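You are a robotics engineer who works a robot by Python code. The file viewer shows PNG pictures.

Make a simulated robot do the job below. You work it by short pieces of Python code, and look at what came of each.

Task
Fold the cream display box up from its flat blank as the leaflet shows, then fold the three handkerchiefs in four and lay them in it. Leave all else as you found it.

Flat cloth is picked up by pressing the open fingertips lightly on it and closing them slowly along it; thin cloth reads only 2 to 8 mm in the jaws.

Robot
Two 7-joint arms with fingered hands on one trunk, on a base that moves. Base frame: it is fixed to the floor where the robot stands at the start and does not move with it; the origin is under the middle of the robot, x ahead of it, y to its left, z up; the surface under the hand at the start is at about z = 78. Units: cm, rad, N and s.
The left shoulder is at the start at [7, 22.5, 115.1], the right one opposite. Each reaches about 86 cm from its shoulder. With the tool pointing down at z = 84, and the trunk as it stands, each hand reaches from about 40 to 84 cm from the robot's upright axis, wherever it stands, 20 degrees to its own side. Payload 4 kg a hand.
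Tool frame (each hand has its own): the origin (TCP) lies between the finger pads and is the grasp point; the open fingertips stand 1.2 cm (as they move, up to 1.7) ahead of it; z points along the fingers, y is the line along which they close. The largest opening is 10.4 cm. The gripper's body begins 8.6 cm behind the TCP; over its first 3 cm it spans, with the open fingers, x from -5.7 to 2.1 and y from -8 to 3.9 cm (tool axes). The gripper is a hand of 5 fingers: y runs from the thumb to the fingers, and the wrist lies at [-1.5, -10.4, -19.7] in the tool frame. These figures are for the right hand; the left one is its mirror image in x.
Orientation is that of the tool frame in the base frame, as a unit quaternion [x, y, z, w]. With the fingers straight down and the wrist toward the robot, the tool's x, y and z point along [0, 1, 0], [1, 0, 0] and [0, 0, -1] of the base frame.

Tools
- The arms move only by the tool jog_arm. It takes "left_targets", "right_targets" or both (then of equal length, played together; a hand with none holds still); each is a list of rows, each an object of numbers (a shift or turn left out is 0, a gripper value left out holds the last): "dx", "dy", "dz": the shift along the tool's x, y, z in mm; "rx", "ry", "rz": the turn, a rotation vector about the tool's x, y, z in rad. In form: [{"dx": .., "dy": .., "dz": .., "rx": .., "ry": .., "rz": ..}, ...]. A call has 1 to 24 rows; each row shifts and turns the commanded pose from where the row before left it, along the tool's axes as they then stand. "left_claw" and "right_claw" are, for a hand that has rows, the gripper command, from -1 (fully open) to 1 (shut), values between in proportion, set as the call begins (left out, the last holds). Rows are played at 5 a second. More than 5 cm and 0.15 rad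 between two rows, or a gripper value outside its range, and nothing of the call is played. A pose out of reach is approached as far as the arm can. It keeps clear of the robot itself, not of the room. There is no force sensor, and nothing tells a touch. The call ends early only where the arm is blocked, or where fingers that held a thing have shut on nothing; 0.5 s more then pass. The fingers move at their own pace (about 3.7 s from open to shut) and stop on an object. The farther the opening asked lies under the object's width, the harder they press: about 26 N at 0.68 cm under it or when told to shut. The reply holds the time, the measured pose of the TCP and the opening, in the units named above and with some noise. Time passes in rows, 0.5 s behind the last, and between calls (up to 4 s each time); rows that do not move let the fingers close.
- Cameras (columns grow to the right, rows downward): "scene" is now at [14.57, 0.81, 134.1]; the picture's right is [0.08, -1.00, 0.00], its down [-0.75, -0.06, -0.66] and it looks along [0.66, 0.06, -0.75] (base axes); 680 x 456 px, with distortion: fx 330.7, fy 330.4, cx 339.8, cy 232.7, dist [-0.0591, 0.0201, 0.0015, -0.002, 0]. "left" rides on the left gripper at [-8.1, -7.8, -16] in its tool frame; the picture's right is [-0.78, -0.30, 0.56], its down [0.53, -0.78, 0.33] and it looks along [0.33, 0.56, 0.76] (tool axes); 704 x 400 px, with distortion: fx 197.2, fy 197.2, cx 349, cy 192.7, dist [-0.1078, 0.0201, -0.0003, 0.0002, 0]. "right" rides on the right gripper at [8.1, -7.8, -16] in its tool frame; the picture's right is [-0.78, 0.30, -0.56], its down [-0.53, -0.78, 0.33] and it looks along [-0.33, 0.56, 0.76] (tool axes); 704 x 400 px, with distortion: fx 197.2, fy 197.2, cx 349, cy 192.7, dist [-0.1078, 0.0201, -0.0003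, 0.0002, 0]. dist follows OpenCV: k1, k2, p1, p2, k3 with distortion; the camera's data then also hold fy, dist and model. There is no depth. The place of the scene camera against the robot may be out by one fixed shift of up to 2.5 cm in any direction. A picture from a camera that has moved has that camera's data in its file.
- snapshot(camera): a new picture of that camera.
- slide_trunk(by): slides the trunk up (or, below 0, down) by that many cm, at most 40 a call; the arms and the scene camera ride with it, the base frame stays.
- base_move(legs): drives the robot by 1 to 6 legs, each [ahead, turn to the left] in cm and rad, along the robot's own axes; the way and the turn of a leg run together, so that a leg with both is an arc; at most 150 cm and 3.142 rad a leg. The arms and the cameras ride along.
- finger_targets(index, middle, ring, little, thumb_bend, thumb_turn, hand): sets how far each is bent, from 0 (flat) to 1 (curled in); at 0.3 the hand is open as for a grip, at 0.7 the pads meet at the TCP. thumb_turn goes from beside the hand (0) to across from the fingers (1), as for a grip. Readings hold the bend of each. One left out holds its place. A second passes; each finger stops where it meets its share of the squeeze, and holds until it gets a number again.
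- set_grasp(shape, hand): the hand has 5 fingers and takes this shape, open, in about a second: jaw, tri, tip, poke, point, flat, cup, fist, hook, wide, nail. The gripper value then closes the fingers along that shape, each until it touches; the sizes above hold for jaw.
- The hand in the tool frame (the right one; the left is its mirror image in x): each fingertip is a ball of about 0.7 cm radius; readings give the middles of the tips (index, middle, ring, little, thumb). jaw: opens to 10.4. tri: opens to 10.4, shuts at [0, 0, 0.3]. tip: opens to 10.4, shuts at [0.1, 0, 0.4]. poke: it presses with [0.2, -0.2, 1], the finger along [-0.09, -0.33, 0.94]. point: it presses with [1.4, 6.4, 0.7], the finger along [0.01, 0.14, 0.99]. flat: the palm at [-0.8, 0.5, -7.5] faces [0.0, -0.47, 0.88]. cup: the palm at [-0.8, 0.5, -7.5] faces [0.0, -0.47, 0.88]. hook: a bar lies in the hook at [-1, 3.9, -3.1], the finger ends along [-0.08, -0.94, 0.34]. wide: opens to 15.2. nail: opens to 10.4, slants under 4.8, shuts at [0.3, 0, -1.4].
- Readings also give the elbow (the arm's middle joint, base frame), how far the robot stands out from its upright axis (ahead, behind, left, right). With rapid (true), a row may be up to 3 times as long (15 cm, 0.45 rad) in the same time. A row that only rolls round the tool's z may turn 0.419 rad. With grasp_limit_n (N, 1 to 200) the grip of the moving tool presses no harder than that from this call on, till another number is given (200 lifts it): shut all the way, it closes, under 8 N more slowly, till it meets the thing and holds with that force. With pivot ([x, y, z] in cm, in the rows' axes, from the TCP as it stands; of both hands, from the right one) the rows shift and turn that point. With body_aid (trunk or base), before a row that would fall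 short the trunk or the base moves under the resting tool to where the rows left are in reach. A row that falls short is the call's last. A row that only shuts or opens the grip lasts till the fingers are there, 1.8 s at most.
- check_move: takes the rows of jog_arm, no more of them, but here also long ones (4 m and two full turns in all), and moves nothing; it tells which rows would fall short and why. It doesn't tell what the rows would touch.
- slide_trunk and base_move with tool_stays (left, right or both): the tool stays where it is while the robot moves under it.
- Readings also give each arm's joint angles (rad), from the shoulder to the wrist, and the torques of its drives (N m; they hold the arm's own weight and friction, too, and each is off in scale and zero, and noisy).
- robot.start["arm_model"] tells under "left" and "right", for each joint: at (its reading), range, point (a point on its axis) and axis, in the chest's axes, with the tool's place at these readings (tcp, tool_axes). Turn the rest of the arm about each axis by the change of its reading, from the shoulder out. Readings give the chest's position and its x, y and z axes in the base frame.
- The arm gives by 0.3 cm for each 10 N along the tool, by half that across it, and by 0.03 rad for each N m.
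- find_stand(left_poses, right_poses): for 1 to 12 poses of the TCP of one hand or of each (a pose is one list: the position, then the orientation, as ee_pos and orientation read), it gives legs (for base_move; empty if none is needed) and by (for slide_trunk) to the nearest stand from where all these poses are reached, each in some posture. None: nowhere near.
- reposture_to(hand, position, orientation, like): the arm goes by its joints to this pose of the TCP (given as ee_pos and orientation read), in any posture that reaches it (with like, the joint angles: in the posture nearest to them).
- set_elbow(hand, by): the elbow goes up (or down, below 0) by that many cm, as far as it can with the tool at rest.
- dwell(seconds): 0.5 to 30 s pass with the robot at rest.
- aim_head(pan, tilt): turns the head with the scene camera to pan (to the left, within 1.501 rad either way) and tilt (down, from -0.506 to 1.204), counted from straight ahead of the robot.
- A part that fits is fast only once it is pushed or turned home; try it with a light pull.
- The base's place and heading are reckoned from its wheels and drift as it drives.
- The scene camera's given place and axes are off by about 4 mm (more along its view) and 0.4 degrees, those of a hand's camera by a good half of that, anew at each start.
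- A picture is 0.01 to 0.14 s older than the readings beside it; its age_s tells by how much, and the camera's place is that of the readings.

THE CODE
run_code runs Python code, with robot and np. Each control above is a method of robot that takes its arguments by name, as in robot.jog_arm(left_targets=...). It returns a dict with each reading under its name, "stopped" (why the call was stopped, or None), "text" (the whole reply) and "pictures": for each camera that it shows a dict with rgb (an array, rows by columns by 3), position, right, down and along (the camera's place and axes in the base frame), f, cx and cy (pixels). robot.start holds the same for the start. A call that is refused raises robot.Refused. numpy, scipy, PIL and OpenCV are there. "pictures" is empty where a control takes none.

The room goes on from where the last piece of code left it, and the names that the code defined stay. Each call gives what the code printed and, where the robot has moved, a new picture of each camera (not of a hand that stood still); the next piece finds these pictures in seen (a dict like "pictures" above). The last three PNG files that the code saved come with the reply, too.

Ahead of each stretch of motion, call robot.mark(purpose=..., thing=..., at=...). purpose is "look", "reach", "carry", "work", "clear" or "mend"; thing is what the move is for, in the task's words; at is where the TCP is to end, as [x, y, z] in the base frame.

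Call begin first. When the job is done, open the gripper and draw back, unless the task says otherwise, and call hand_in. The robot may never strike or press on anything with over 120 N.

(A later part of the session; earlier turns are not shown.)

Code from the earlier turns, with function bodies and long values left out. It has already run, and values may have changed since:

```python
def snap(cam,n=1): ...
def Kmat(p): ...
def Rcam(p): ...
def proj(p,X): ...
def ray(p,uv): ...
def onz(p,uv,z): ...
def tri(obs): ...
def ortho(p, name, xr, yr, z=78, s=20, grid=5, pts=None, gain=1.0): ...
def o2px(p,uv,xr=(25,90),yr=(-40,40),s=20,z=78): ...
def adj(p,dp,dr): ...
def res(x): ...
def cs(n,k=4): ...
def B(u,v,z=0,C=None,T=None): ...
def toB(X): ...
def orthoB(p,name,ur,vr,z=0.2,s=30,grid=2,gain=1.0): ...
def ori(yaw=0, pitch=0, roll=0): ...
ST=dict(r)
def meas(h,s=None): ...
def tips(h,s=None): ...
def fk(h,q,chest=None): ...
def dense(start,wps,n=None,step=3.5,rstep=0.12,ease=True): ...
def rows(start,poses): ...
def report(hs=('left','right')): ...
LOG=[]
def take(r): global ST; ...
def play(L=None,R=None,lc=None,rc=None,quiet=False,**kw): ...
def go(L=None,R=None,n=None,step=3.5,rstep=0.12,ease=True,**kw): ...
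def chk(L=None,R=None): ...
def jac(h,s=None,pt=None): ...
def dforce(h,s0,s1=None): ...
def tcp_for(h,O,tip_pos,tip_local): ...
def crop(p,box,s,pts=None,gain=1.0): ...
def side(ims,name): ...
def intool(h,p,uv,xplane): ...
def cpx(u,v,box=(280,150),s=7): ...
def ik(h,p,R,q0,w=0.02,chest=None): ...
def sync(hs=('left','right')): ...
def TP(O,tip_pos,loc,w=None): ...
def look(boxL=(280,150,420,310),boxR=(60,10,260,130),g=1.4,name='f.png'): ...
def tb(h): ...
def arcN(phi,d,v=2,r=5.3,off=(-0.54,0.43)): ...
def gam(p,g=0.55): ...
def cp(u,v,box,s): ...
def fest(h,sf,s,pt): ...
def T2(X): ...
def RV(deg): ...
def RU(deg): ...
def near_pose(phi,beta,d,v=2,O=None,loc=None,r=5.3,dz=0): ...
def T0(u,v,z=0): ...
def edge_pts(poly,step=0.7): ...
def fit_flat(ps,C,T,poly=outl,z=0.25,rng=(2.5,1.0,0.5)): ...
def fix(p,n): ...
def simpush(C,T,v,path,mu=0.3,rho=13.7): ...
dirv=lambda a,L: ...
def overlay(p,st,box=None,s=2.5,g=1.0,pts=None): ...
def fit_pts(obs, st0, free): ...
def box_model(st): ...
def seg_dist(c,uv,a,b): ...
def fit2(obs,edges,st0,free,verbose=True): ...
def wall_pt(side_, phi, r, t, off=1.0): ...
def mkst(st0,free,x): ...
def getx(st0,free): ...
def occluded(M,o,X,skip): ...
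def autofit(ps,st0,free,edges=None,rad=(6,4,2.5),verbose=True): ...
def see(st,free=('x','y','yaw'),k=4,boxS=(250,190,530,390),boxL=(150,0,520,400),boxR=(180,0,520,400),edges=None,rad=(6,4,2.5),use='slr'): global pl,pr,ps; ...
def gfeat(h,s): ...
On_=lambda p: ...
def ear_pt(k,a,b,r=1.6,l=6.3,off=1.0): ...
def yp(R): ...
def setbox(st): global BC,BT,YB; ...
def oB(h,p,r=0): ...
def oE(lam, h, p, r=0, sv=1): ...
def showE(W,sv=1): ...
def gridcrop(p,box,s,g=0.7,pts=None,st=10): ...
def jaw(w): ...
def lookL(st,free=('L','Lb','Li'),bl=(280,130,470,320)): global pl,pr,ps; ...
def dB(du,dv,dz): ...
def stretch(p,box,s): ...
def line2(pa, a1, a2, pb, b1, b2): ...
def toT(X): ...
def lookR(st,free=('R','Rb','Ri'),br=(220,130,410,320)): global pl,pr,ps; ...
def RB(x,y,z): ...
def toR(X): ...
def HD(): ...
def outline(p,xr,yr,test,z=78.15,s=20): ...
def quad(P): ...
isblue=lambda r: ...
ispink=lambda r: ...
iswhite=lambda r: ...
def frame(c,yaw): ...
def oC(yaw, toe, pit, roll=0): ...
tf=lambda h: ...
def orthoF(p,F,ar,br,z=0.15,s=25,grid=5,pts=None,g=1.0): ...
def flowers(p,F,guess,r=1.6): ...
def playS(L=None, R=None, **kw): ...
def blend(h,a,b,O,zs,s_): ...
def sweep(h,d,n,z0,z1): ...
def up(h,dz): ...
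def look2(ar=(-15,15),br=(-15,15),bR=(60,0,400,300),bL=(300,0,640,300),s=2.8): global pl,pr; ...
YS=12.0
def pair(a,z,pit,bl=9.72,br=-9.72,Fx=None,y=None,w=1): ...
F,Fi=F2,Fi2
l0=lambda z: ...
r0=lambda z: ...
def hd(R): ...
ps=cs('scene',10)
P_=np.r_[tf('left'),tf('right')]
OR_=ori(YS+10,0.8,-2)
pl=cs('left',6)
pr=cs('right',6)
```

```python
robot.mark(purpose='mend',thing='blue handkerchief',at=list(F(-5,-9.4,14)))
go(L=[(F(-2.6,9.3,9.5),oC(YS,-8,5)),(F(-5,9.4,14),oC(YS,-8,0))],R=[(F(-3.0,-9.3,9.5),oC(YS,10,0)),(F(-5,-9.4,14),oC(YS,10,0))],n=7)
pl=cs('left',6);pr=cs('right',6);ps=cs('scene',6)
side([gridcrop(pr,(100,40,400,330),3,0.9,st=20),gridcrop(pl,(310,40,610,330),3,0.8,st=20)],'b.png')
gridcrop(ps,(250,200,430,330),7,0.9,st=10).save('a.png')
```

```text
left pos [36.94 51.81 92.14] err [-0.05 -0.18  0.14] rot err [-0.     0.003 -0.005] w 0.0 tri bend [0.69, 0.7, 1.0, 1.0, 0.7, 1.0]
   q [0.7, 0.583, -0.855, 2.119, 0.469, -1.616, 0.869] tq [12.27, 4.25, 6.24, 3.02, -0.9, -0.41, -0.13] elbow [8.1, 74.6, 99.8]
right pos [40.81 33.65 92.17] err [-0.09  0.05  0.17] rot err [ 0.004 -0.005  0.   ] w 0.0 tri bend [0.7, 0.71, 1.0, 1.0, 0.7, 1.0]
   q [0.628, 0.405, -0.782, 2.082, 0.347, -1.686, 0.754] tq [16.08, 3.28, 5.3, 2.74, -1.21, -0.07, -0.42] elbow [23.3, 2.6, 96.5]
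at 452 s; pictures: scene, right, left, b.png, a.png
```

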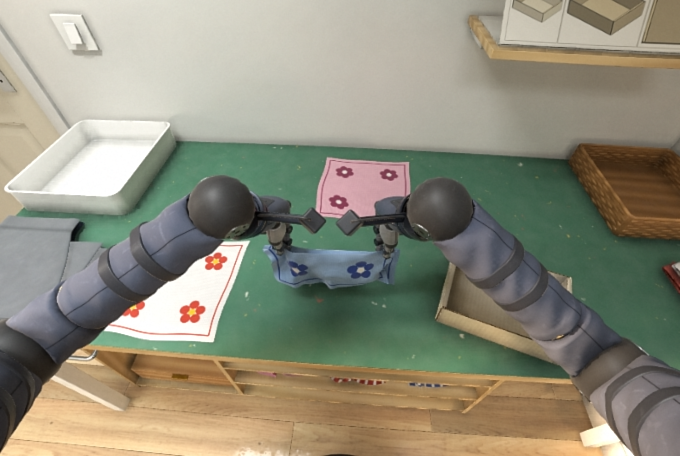

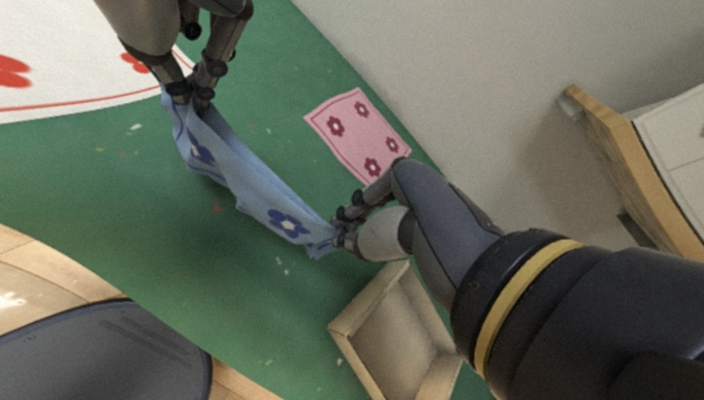

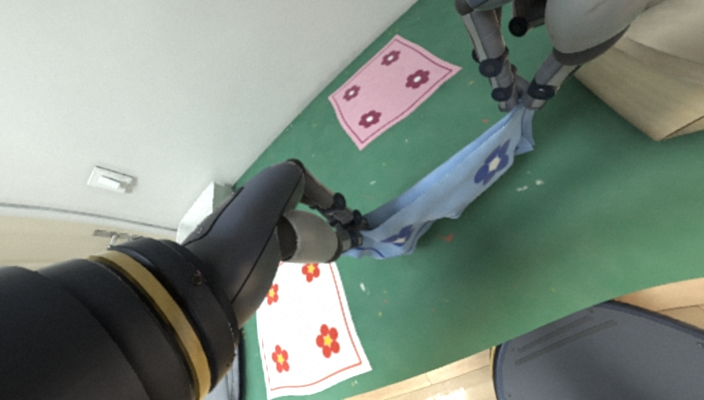

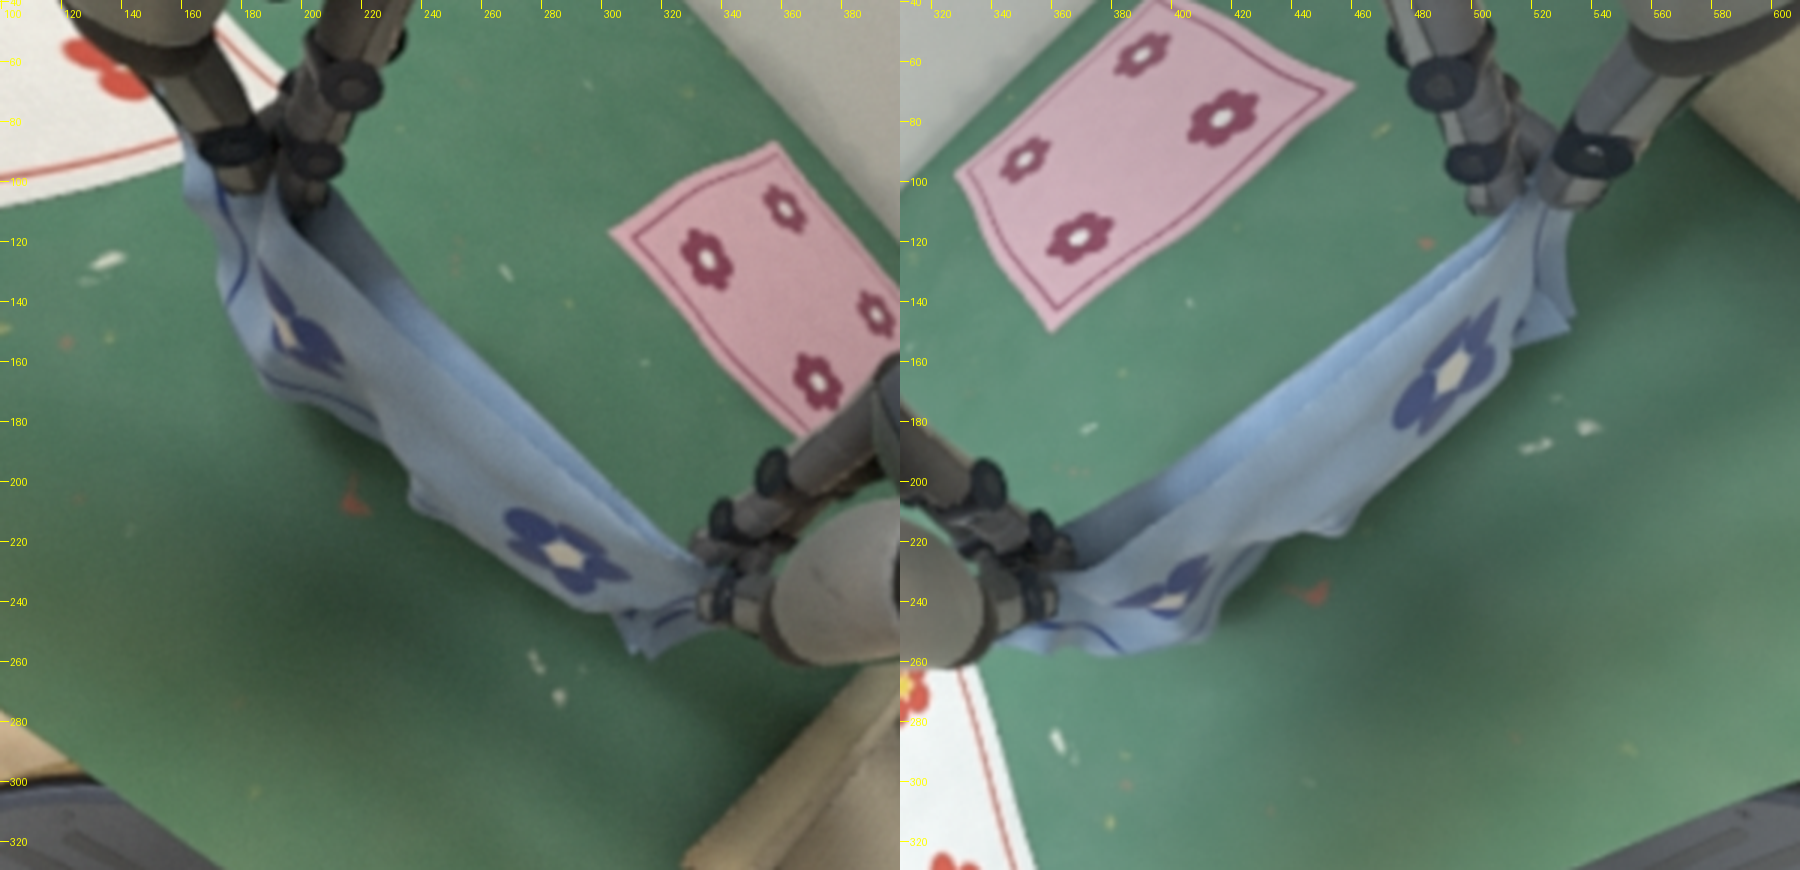

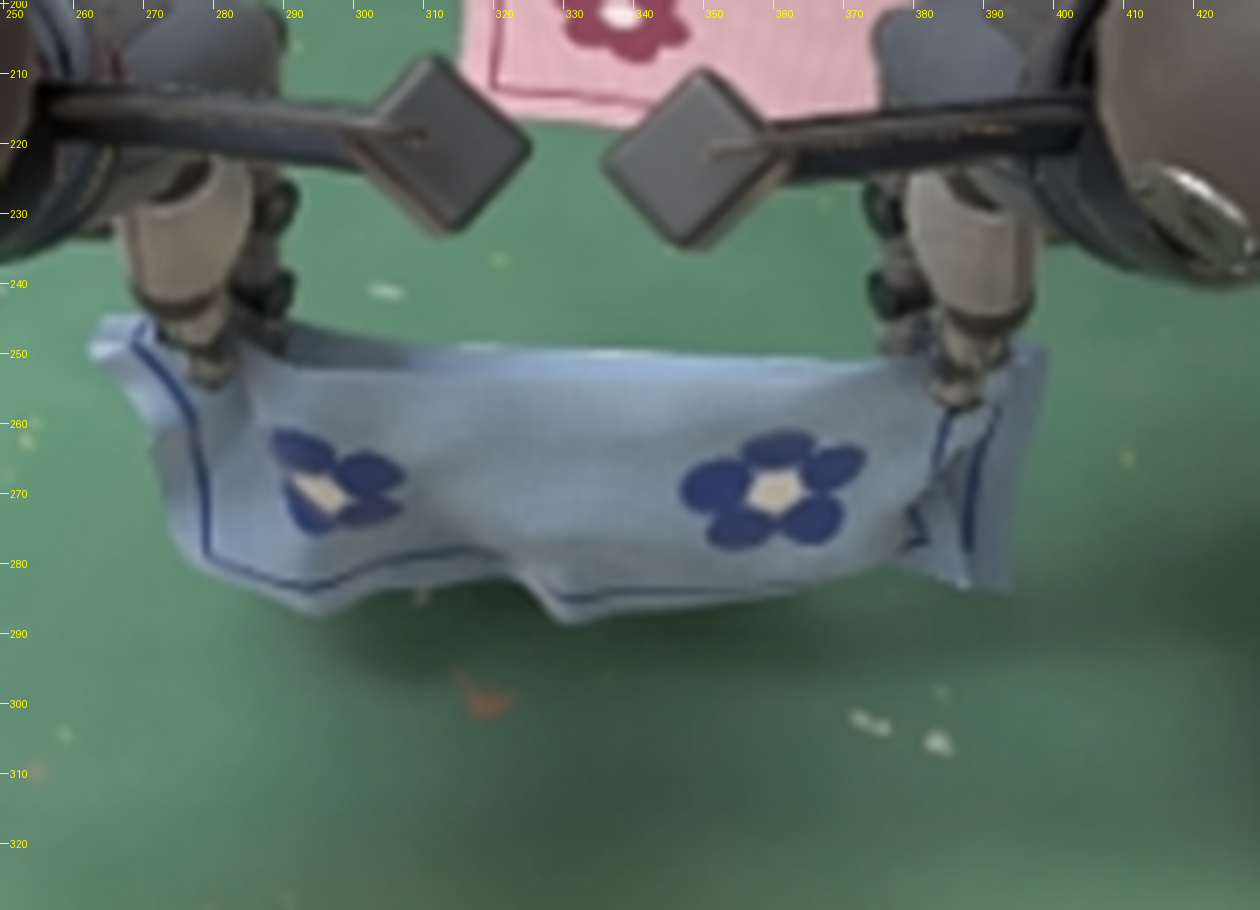

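```python
robot.mark(purpose='mend',thing='blue handkerchief',at=list(F(5.5,-9.65,1.9)))
def pr2(a,z,pit,w=1,s=9.65): return pair(a,z,pit,s,-s,w=w)
wp=[pr2(-8.5,13.2,0,s=9.6),pr2(-9.5,12.0,0),pr2(-5.5,9.2,-5),pr2(-1,5.9,-10),pr2(3,3.1,-14),pr2(5.5,1.9,-15)]
Lw=[w[0] for w in wp];Rw=[w[1] for w in wp]
print(Fi(Lw[-1][0]),Lw[-1][1].apply([0,0,1]), LOG[150]['left_ee_pos'], meas('left',LOG[150])[1].apply([0,0,1]))
print(chk(L=Lw,R=Rw)['text'][:100])
```

```text
[5.5  9.65 1.9 ] [-0.25316323 -0.05381151 -0.96592583] [47.67, 54.61, 79.88] [-0.25457462 -0.05534179 -0.96546831]
every row is in reach
left fingertips at the last pose, as now bent (base frame): [[47.3, 53.5, 79.5
at 452 s; pictures: scene
```

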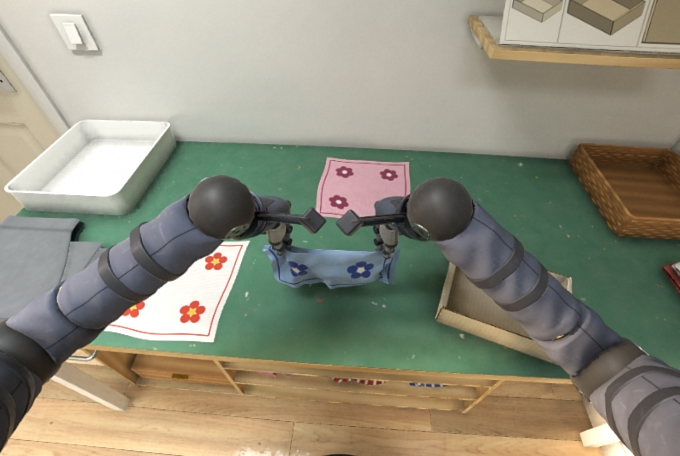

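```python
go(L=Lw,R=Rw,n=14)
look2()
```

```text
left pos [47.11 54.12 80.11] err [-0.1  -0.29  0.21] rot err [-0.006  0.    -0.002] w 0.0 tri bend [0.69, 0.7, 1.0, 1.0, 0.7, 1.0]
   q [0.806, 0.361, -0.887, 1.337, 0.635, -1.328, 0.564] tq [15.1, 5.31, 6.09, 3.93, -1.12, -0.2, -0.07] elbow [13.7, 69.01, 99.8]
right pos [51.15 35.79 80.17] err [-0.08  0.25  0.27] rot err [ 0.006 -0.001  0.   ] w 0.0 tri bend [0.7, 0.71, 1.0, 1.0, 0.7, 1.0]
   q [0.763, 0.225, -0.782, 1.292, 0.508, -1.375, 0.511] tq [20.08, 4.41, 4.36, 3.81, -1.45, 0.05, -0.42] elbow [26.2, 9.1, 98.2]
at 456 s; pictures: scene, right, left, a.png, b.png
```

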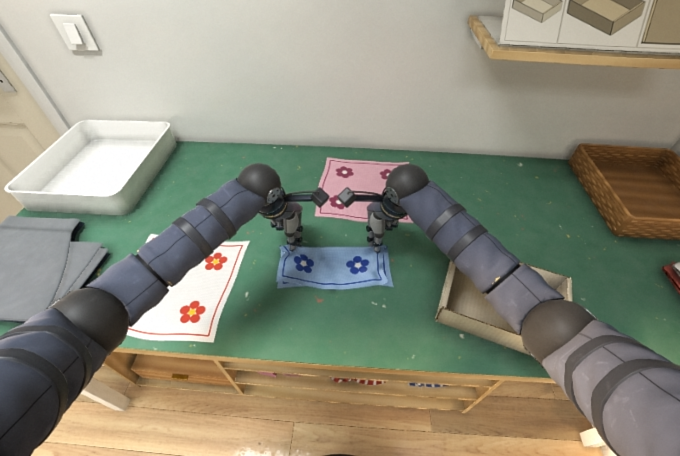

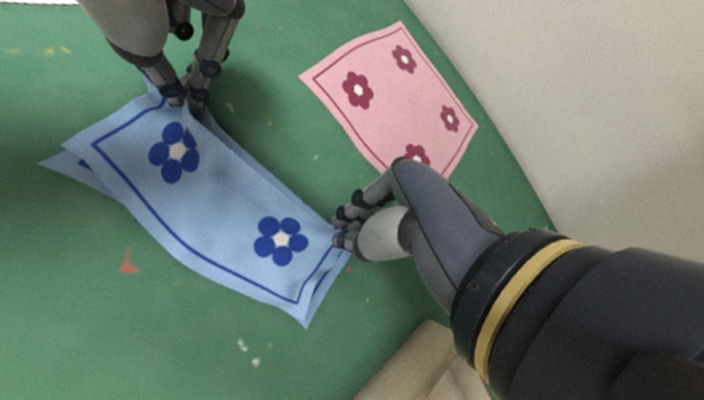

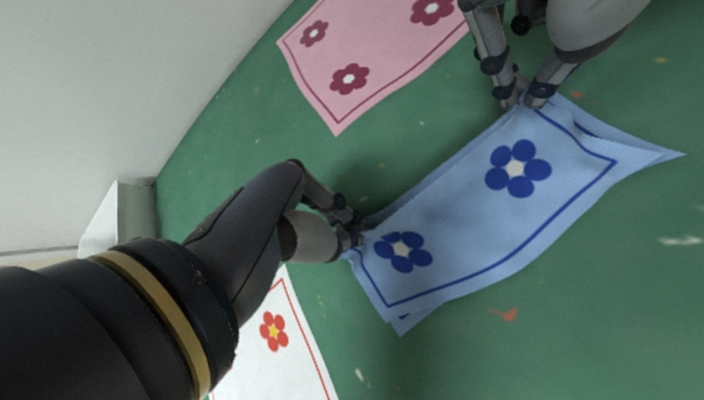

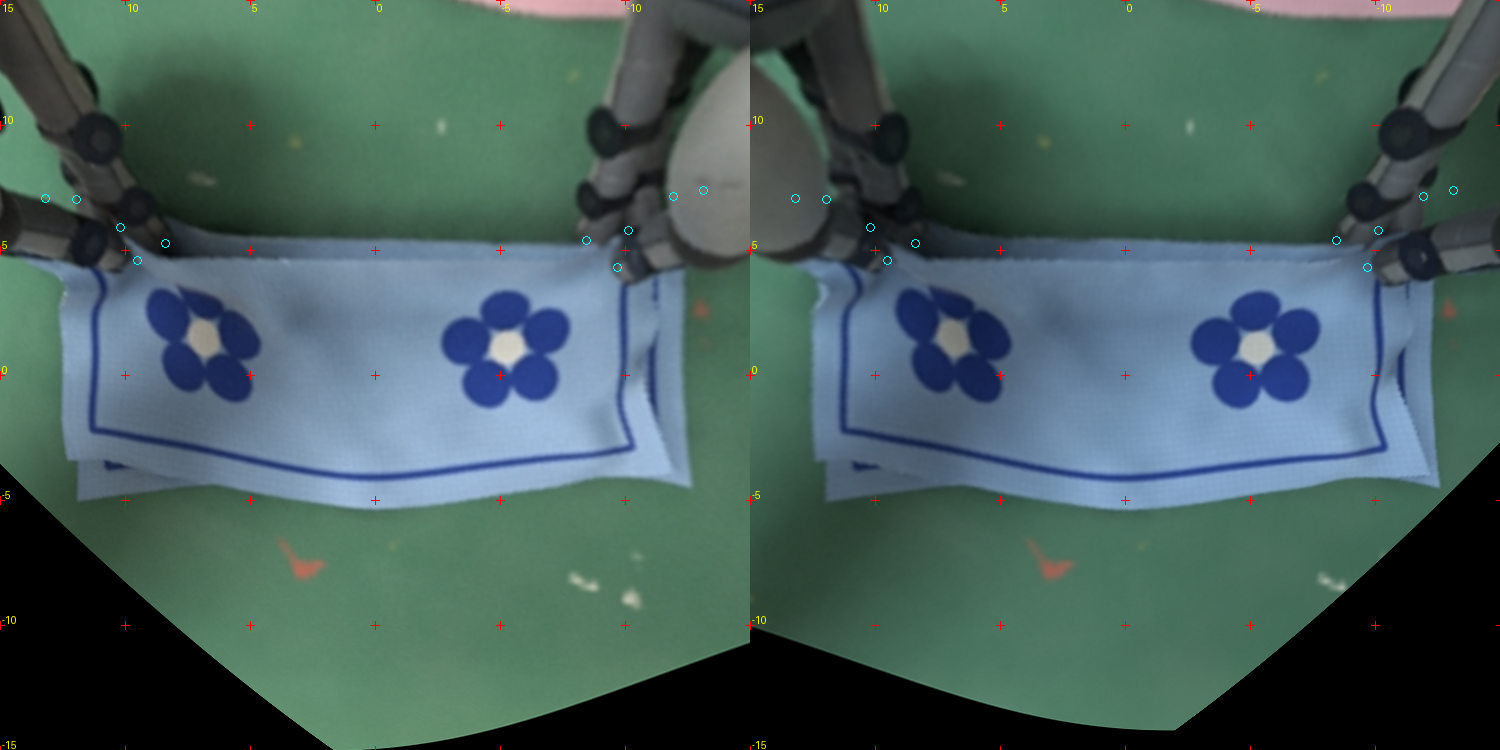

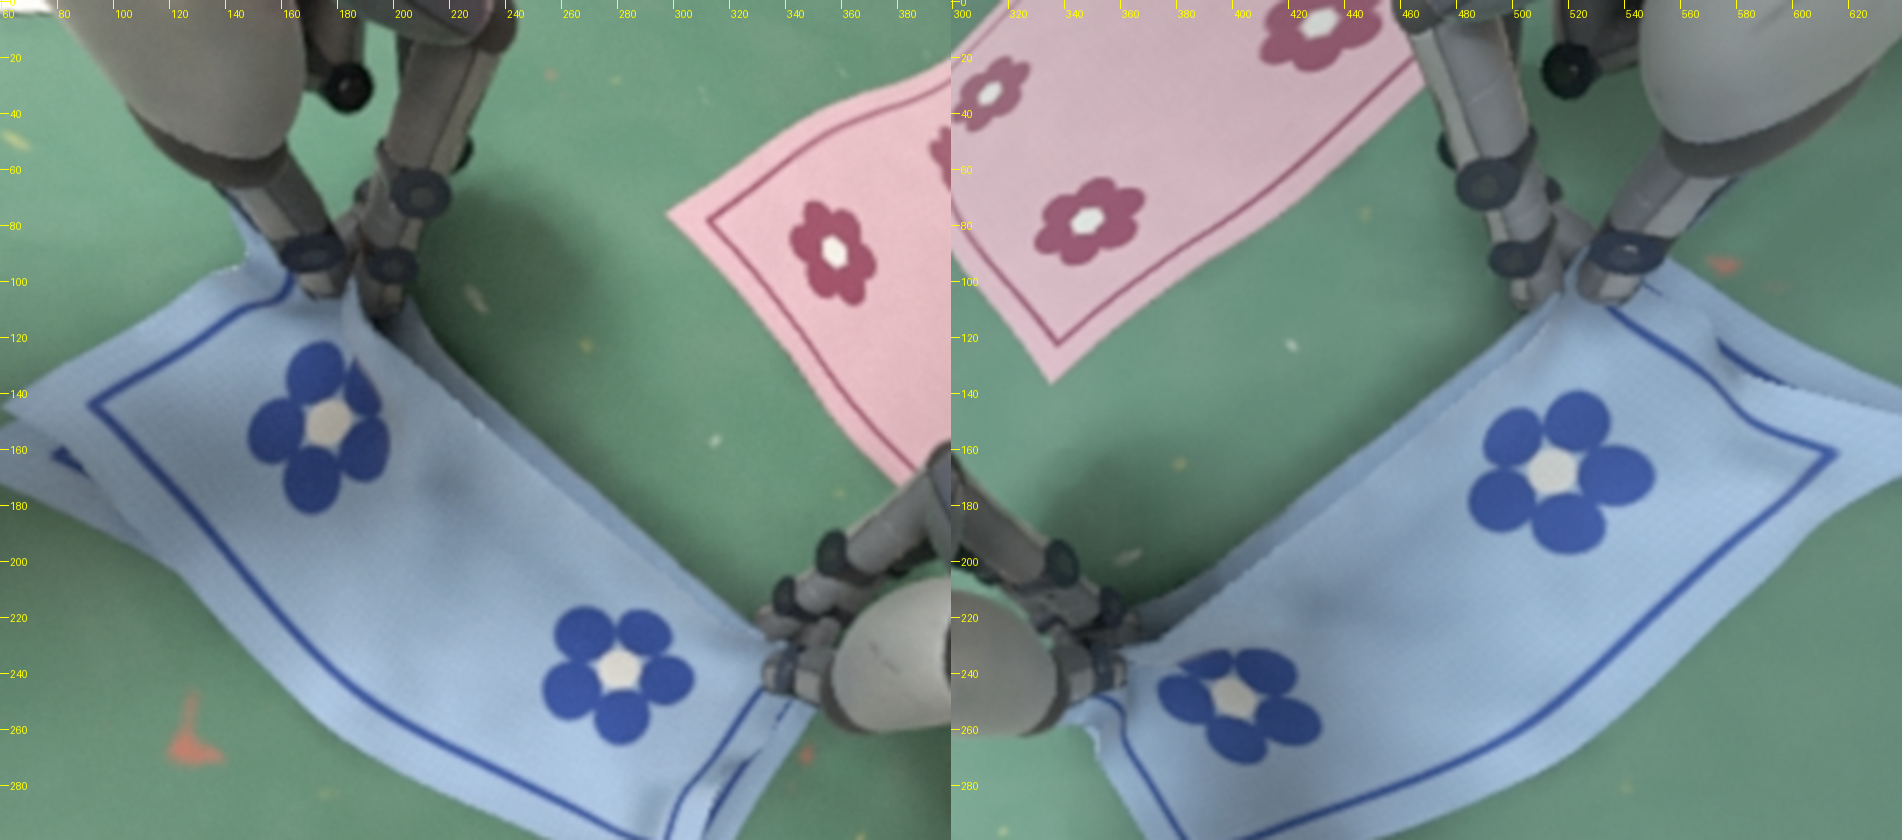

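```python
robot.mark(purpose='clear',thing='blue handkerchief',at=list(F(10,-9.5,3)))
seq=[(5.6,1.8,-14),(6.0,1.65,-11),(6.9,1.55,-8),(7.9,1.5,-5),(8.9,1.5,-3),(9.8,1.55,-2),(10.2,2.4,-1),(10.0,4.2,0)]
wp=[pr2(a,z,p,s=9.45) for a,z,p in seq]
L1=[w[0][:2] for w in wp];R1=[w[1][:2] for w in wp]
Lw=[(F(8.5,7.5,6.5),ori(YS-8,0,0)),(F(5.5,1.5,6.5),ori(YS-6,-2,0))]
Rw=[(F(7,-12,7),ori(YS+30,0,0)),(F(-1,-14,7),ori(YS+70,0,0))]
print(chk(L=[L1[-1]]+Lw,R=[R1[-1]]+Rw)['text'][:100])
playS(L=L1,R=R1,lc=1-3.1/5.2,rc=1-3.1/5.2,quiet=True)
robot.mark(purpose='reach',thing='blue handkerchief',at=list(Lw[-1][0]))
go(L=Lw,R=Rw,n=10)
look2()
```

```text
every row is in reach
left fingertips at the last pose, as now bent (base frame): [[49.2, 45.5, 84.1
left pos [48.87 46.52 84.52] err [-0.04  0.08  0.02] rot err [ 0.     0.003 -0.003] w 3.16 tri bend [0.58, 0.58, 0.95, 0.96, 0.58, 1.0]
   q [0.798, 0.253, -0.946, 1.504, 0.346, -1.374, 0.794] tq [15.4, -1.75, 5.75, 5.35, -0.34, 0.49, 0.12] elbow [14.8, 65.6, 98.9]
right pos [45.74 29.92 85.13] err [-0.03 -0.01  0.13] rot err [-0.    -0.004 -0.003] w 3.21 tri bend [0.58, 0.58, 0.95, 0.96, 0.58, 1.0]
   q [0.73, 0.611, -0.808, 1.607, 1.253, -1.194, -0.59] tq [17.5, 4.44, 6.16, 3.55, 0.34, 0.6, -0.19] elbow [24.8, -3.3, 100.8]
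at 460 s; pictures: scene, right, left, a.png, b.png
```

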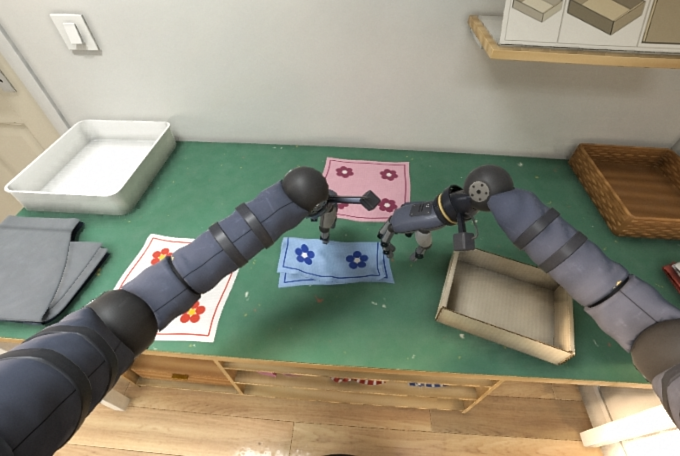

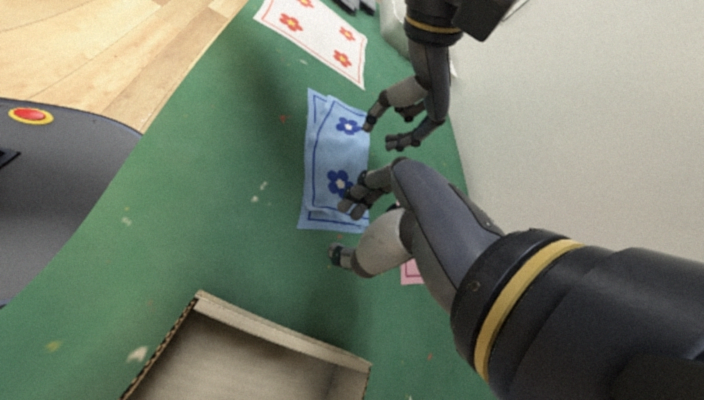

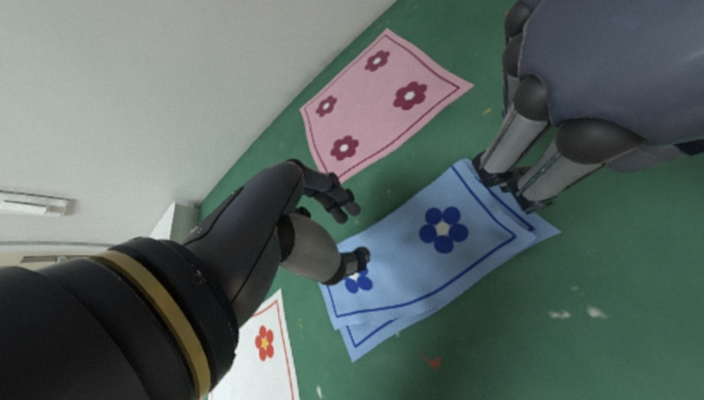

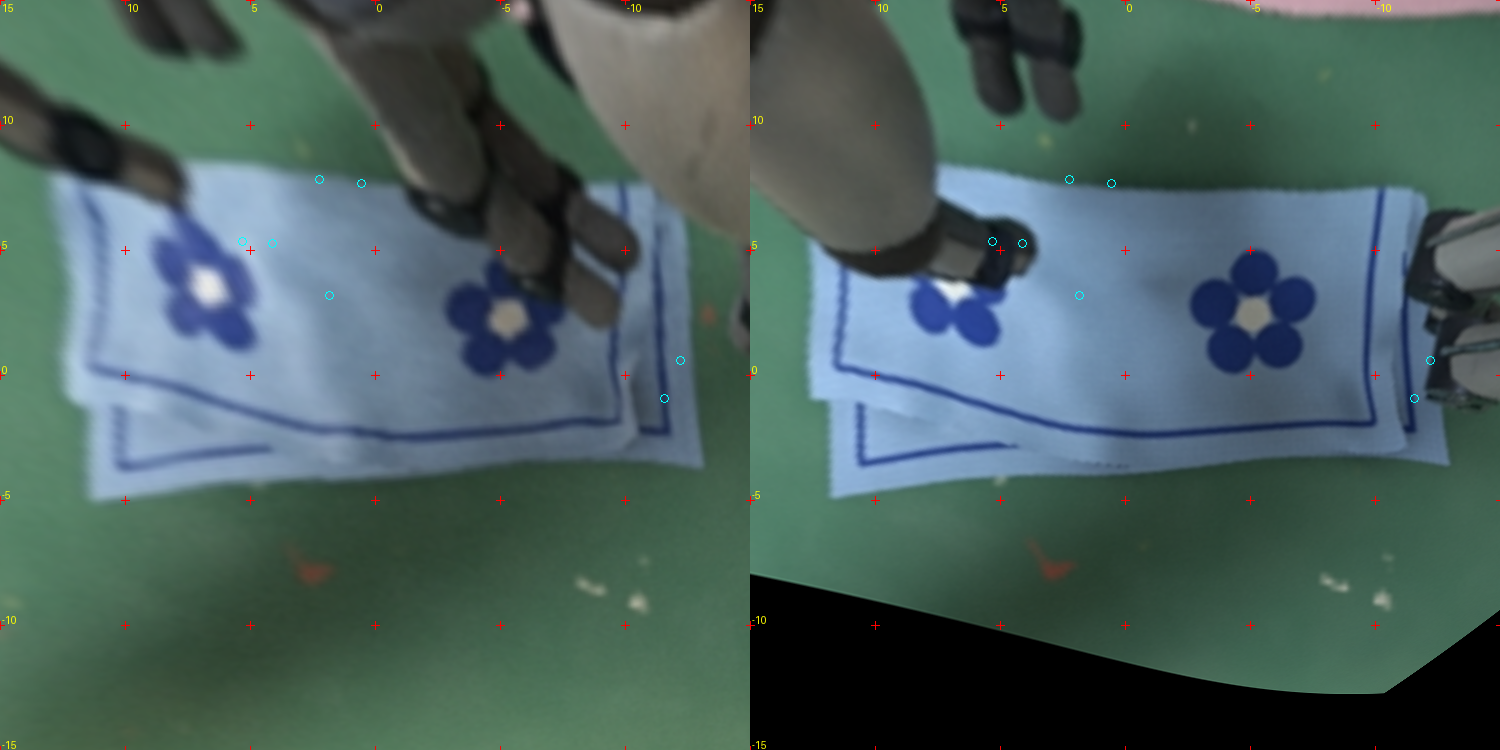

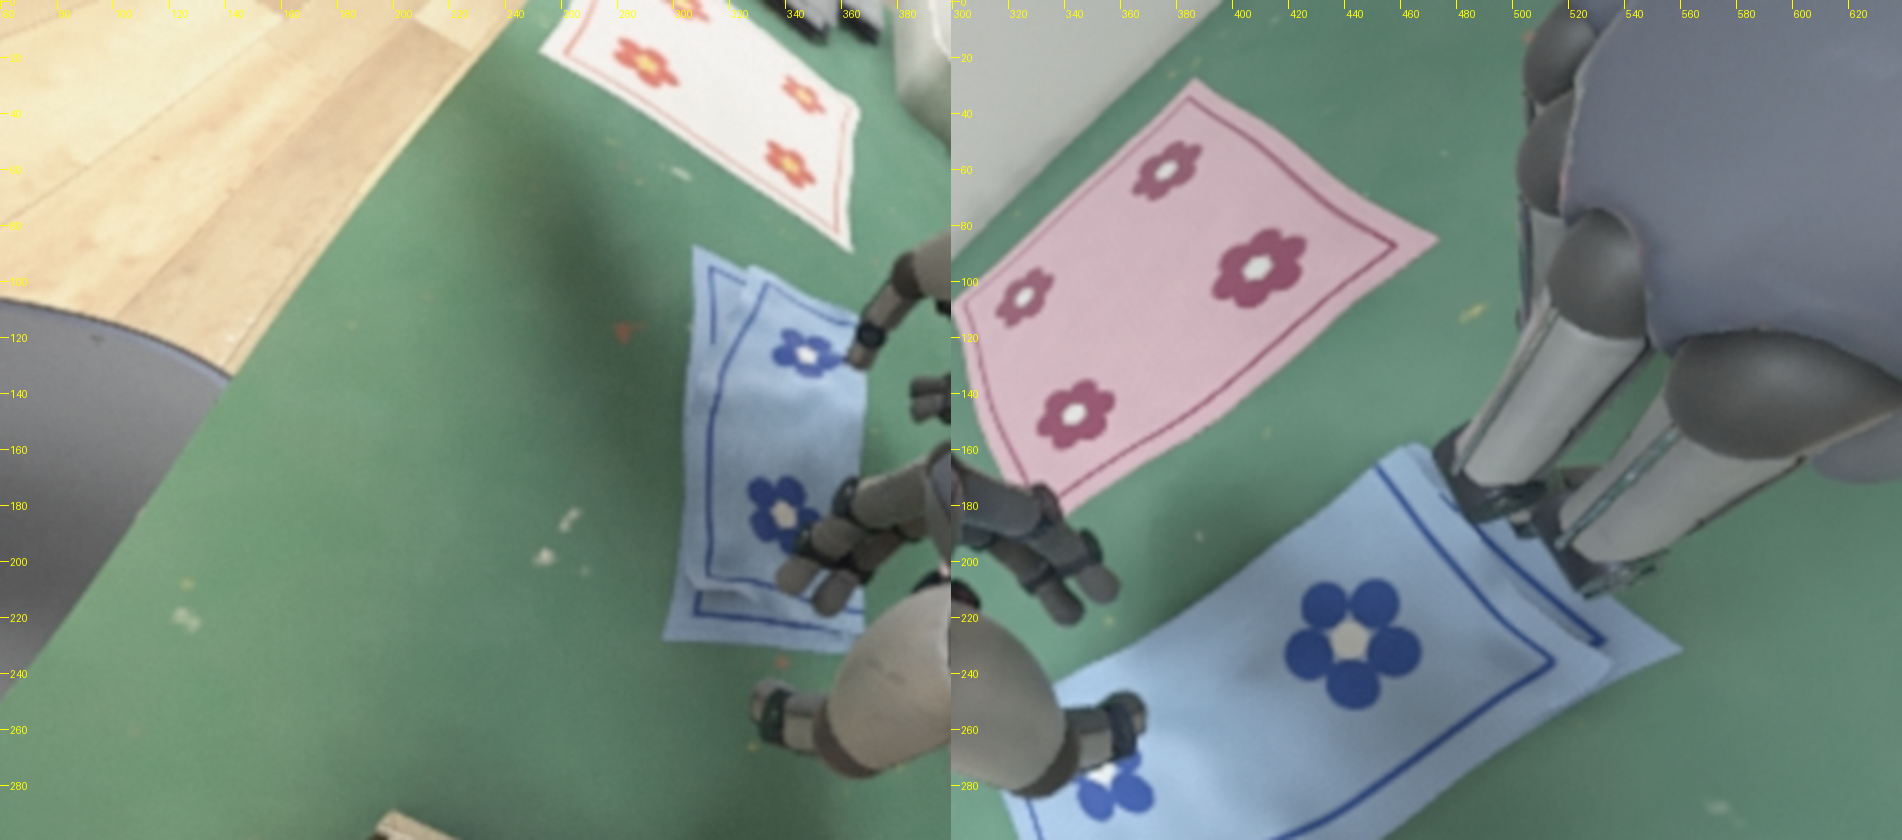

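```python
print(ST['left_fingertips'])
fm=np.mean(ST['left_fingertips'][:2],axis=0)
O1=ori(YS-4,-12,2)
robot.mark(purpose='mend',thing='blue handkerchief',at=list(TP(O1,F(-3.2,9.3,0.8),fm)[0]))
Lw=[TP(ori(YS-5,-8,1),F(2.5,8.5,4.5),fm),TP(O1,F(1.0,10.1,2.0),fm),TP(O1,F(0.8,10.1,0.78),fm)]
go(L=Lw,n=7,quiet=True)
print(tf('left'))
go(L=[TP(O1,F(-3.2,9.3,0.78),fm)],n=6)
print(tf('left'))
robot.mark(purpose='reach',thing='blue handkerchief',at=list(F(4,1.5,6.5)))
go(L=[TP(O1,F(-3.2,9.2,3.5),fm),(F(4,1.5,6.5),ori(YS-6,-2,0))],n=6)
look2()
```

```text
[[-0.8, 2.29, 0.44], [0.9, 2.28, 0.39], [2.5, -0.72, -5.63], [3.66, -0.79, -6.31], [-0.01, -2.3, 0.37]]
[[ 0.65  9.27  0.78]
 [ 0.81 10.99  0.95]
 [-0.76 12.45  7.52]
 [-0.59 13.58  8.25]
 [-3.72 10.39  1.89]]
left pos [36.62 51.98 79.77] err [-0.04  0.08  0.11] rot err [0.004 0.003 0.002] w 3.16 tri bend [0.59, 0.58, 0.95, 0.96, 0.58, 1.0]
   q [0.592, 0.494, -0.93, 1.819, 0.415, -1.511, 0.846] tq [11.19, 1.13, 4.79, 5.11, -0.11, 0.09, 0.12] elbow [7.0, 71.7, 96.6]
[[-3.31  8.52  0.78]
 [-3.16 10.24  0.94]
 [-4.72 11.71  7.52]
 [-4.56 12.83  8.24]
 [-7.69  9.63  1.89]]
left pos [47.39 46.18 84.55] err [-0.05  0.05  0.05] rot err [0.002 0.002 0.003] w 3.16 tri bend [0.59, 0.58, 0.95, 0.96, 0.58, 1.0]
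   q [0.773, 0.269, -0.951, 1.567, 0.328, -1.405, 0.822] tq [14.44, -0.75, 5.72, 5.89, -0.49, 0.65, 0.16] elbow [14.1, 65.9, 98.4]
at 465 s; pictures: scene, left, a.png, b.png
```

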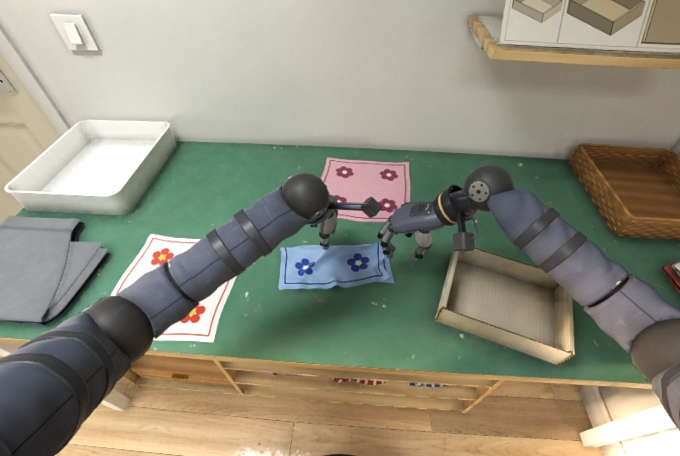

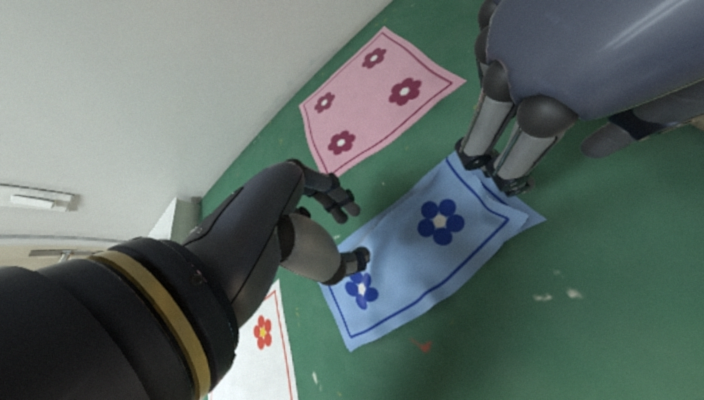

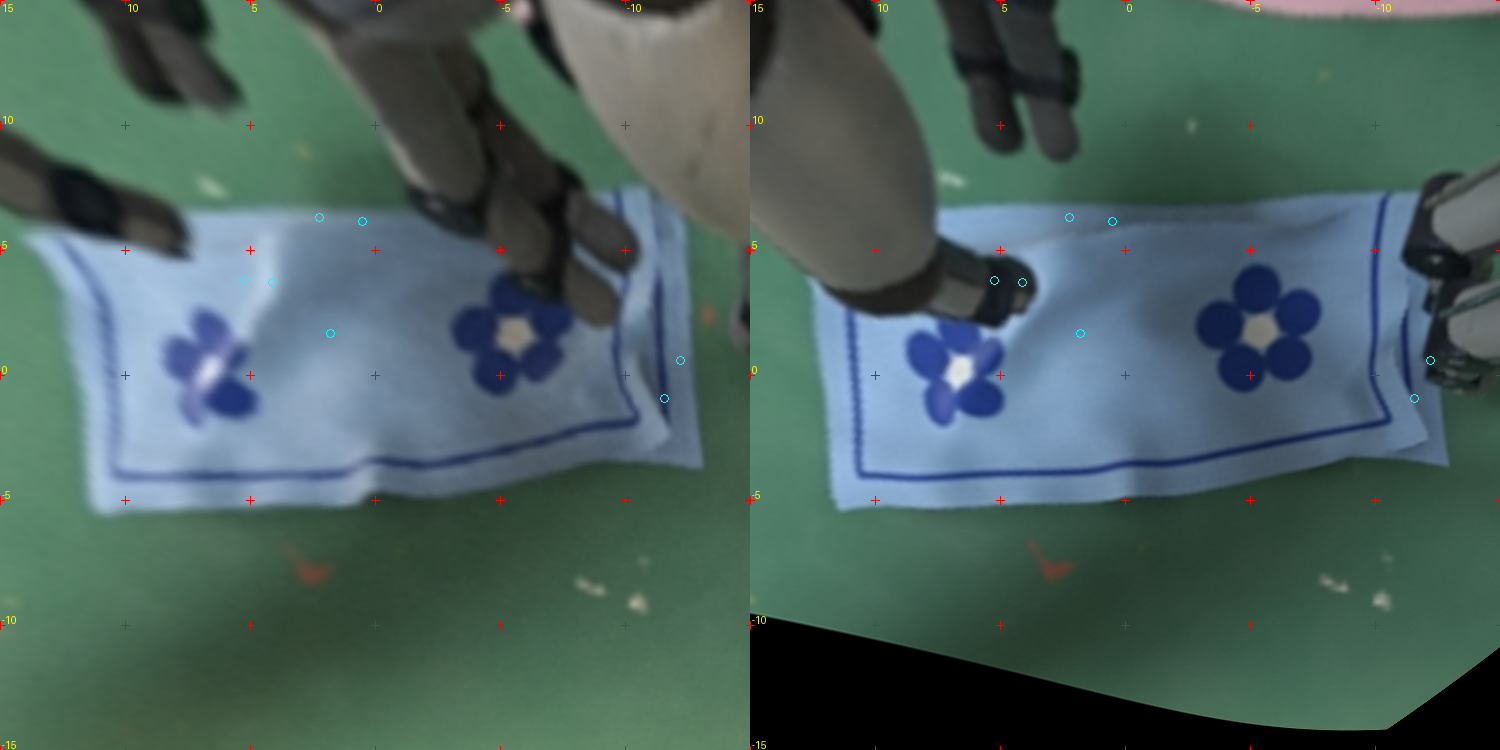

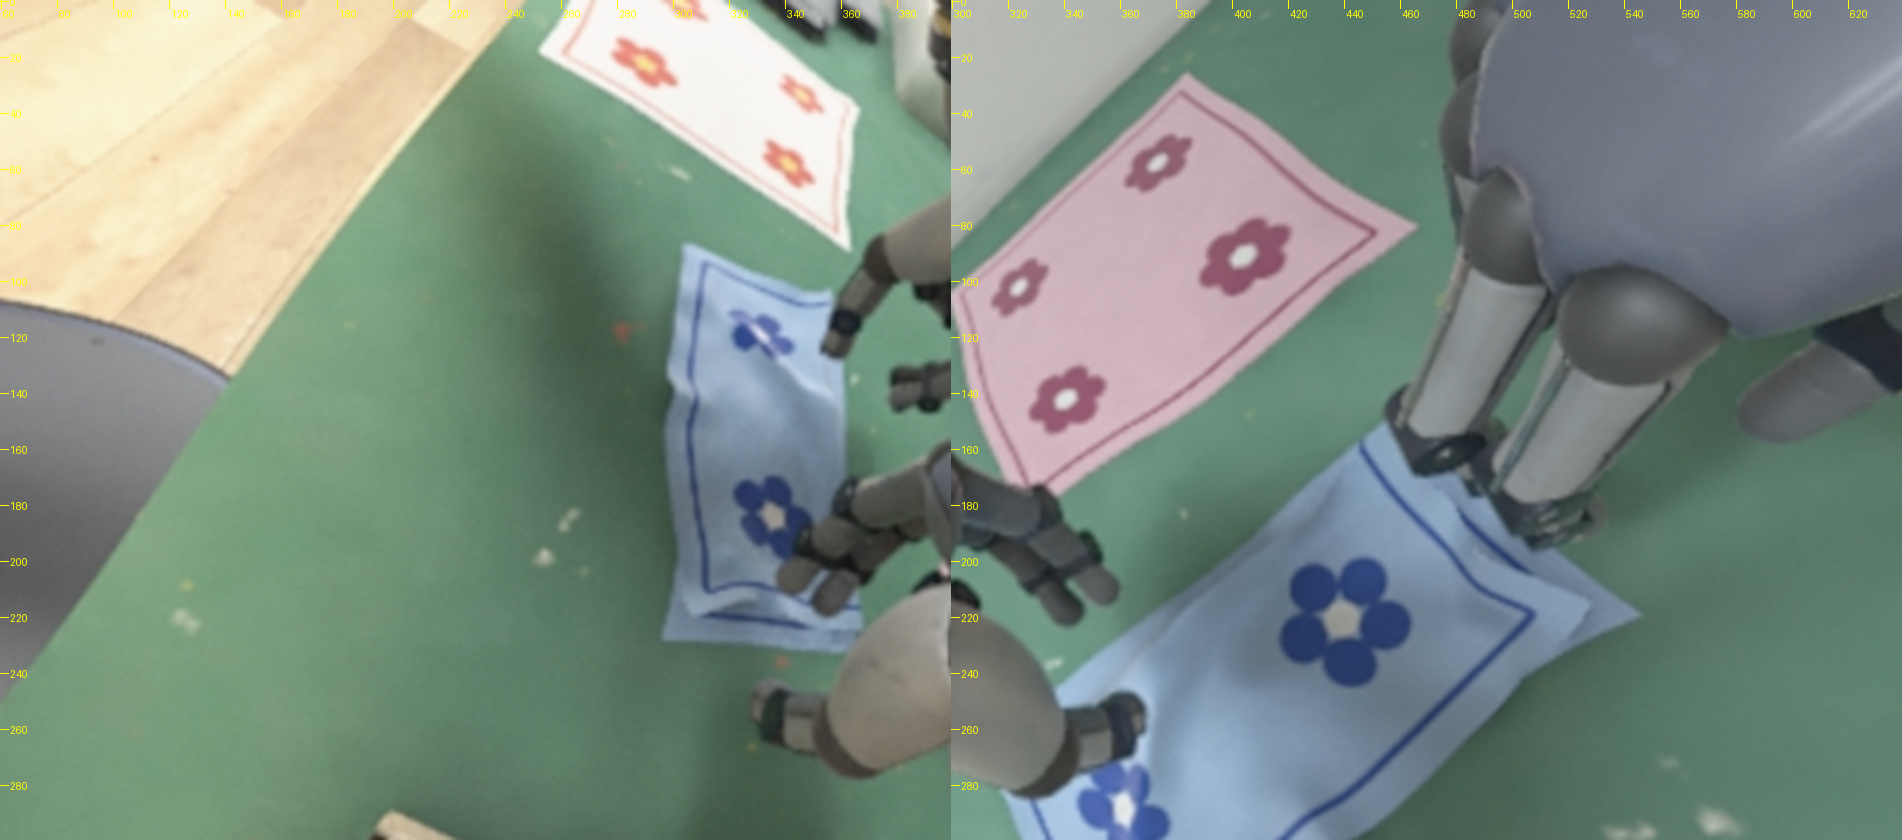

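```python
OM=ori(YS+3,-2,-1.5)
robot.mark(purpose='reach',thing='blue handkerchief',at=list(F(6.2,0.2,1.08)))
go(L=[(F(5.8,0.4,3.8),OM),(F(6.2,0.2,1.1),OM)],R=[(F(-7,-14,6.5),ori(YS+85,0,-10))],n=6,rc=1-6.0/5.2 if False else None)
print(tf('left'))
playS(L=sweep('left',-1.1,8,1.08,1.1),lc=1)
print(tf('left'))
pl=cs('left',6);pr=cs('right',6)
side([gridcrop(pr,(260,40,440,220),5,0.9,st=10),gridcrop(pl,(290,140,470,320),5,0.8,st=10)],'b.png')
```

```text
left pos [49.83 45.34 79.27] err [-0.03  0.02  0.17] rot err [ 0.001  0.001 -0.004] w 3.16 tri bend [0.59, 0.59, 0.95, 0.96, 0.58, 1.0]
   q [0.75, 0.168, -0.974, 1.339, 0.215, -1.295, 0.965] tq [12.96, -1.72, 3.72, 5.22, -0.19, 0.17, 0.16] elbow [14.6, 62.7, 97.5]
right pos [39.82 28.64 84.69] err [-0.08 -0.04  0.19] rot err [ 0.002 -0.008  0.   ] w 3.21 tri bend [0.58, 0.58, 0.95, 0.96, 0.58, 1.0]
   q [0.609, 0.74, -0.831, 1.871, 1.229, -1.124, -0.777] tq [14.66, 5.94, 6.03, 3.53, 0.28, 0.7, -0.22] elbow [21.6, -7.4, 100.7]
[[ 8.47 -0.5   0.72]
 [ 8.29  1.19  0.75]
 [ 5.53  2.84  6.86]
 [ 5.42  4.02  7.51]
 [ 3.87  0.1   0.98]]
left pos [48.77 45.07 79.44] err [-0.03  0.04  0.34] rot err [ 0.001  0.001 -0.001] w 0.0 tri bend [0.69, 0.7, 0.96, 0.97, 0.7, 1.0]
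   q [0.731, 0.182, -0.977, 1.391, 0.202, -1.323, 0.981] tq [11.86, -1.1, 3.92, 4.17, 0.11, -0.01, 0.04] elbow [14.1, 63.0, 97.1]
[[ 5.32 -0.75  1.06]
 [ 5.62  0.96  0.88]
 [ 4.47  2.82  7.08]
 [ 4.34  4.02  7.6 ]
 [ 4.15  0.25  1.15]]
at 470 s; pictures: scene, right, left, b.png
```

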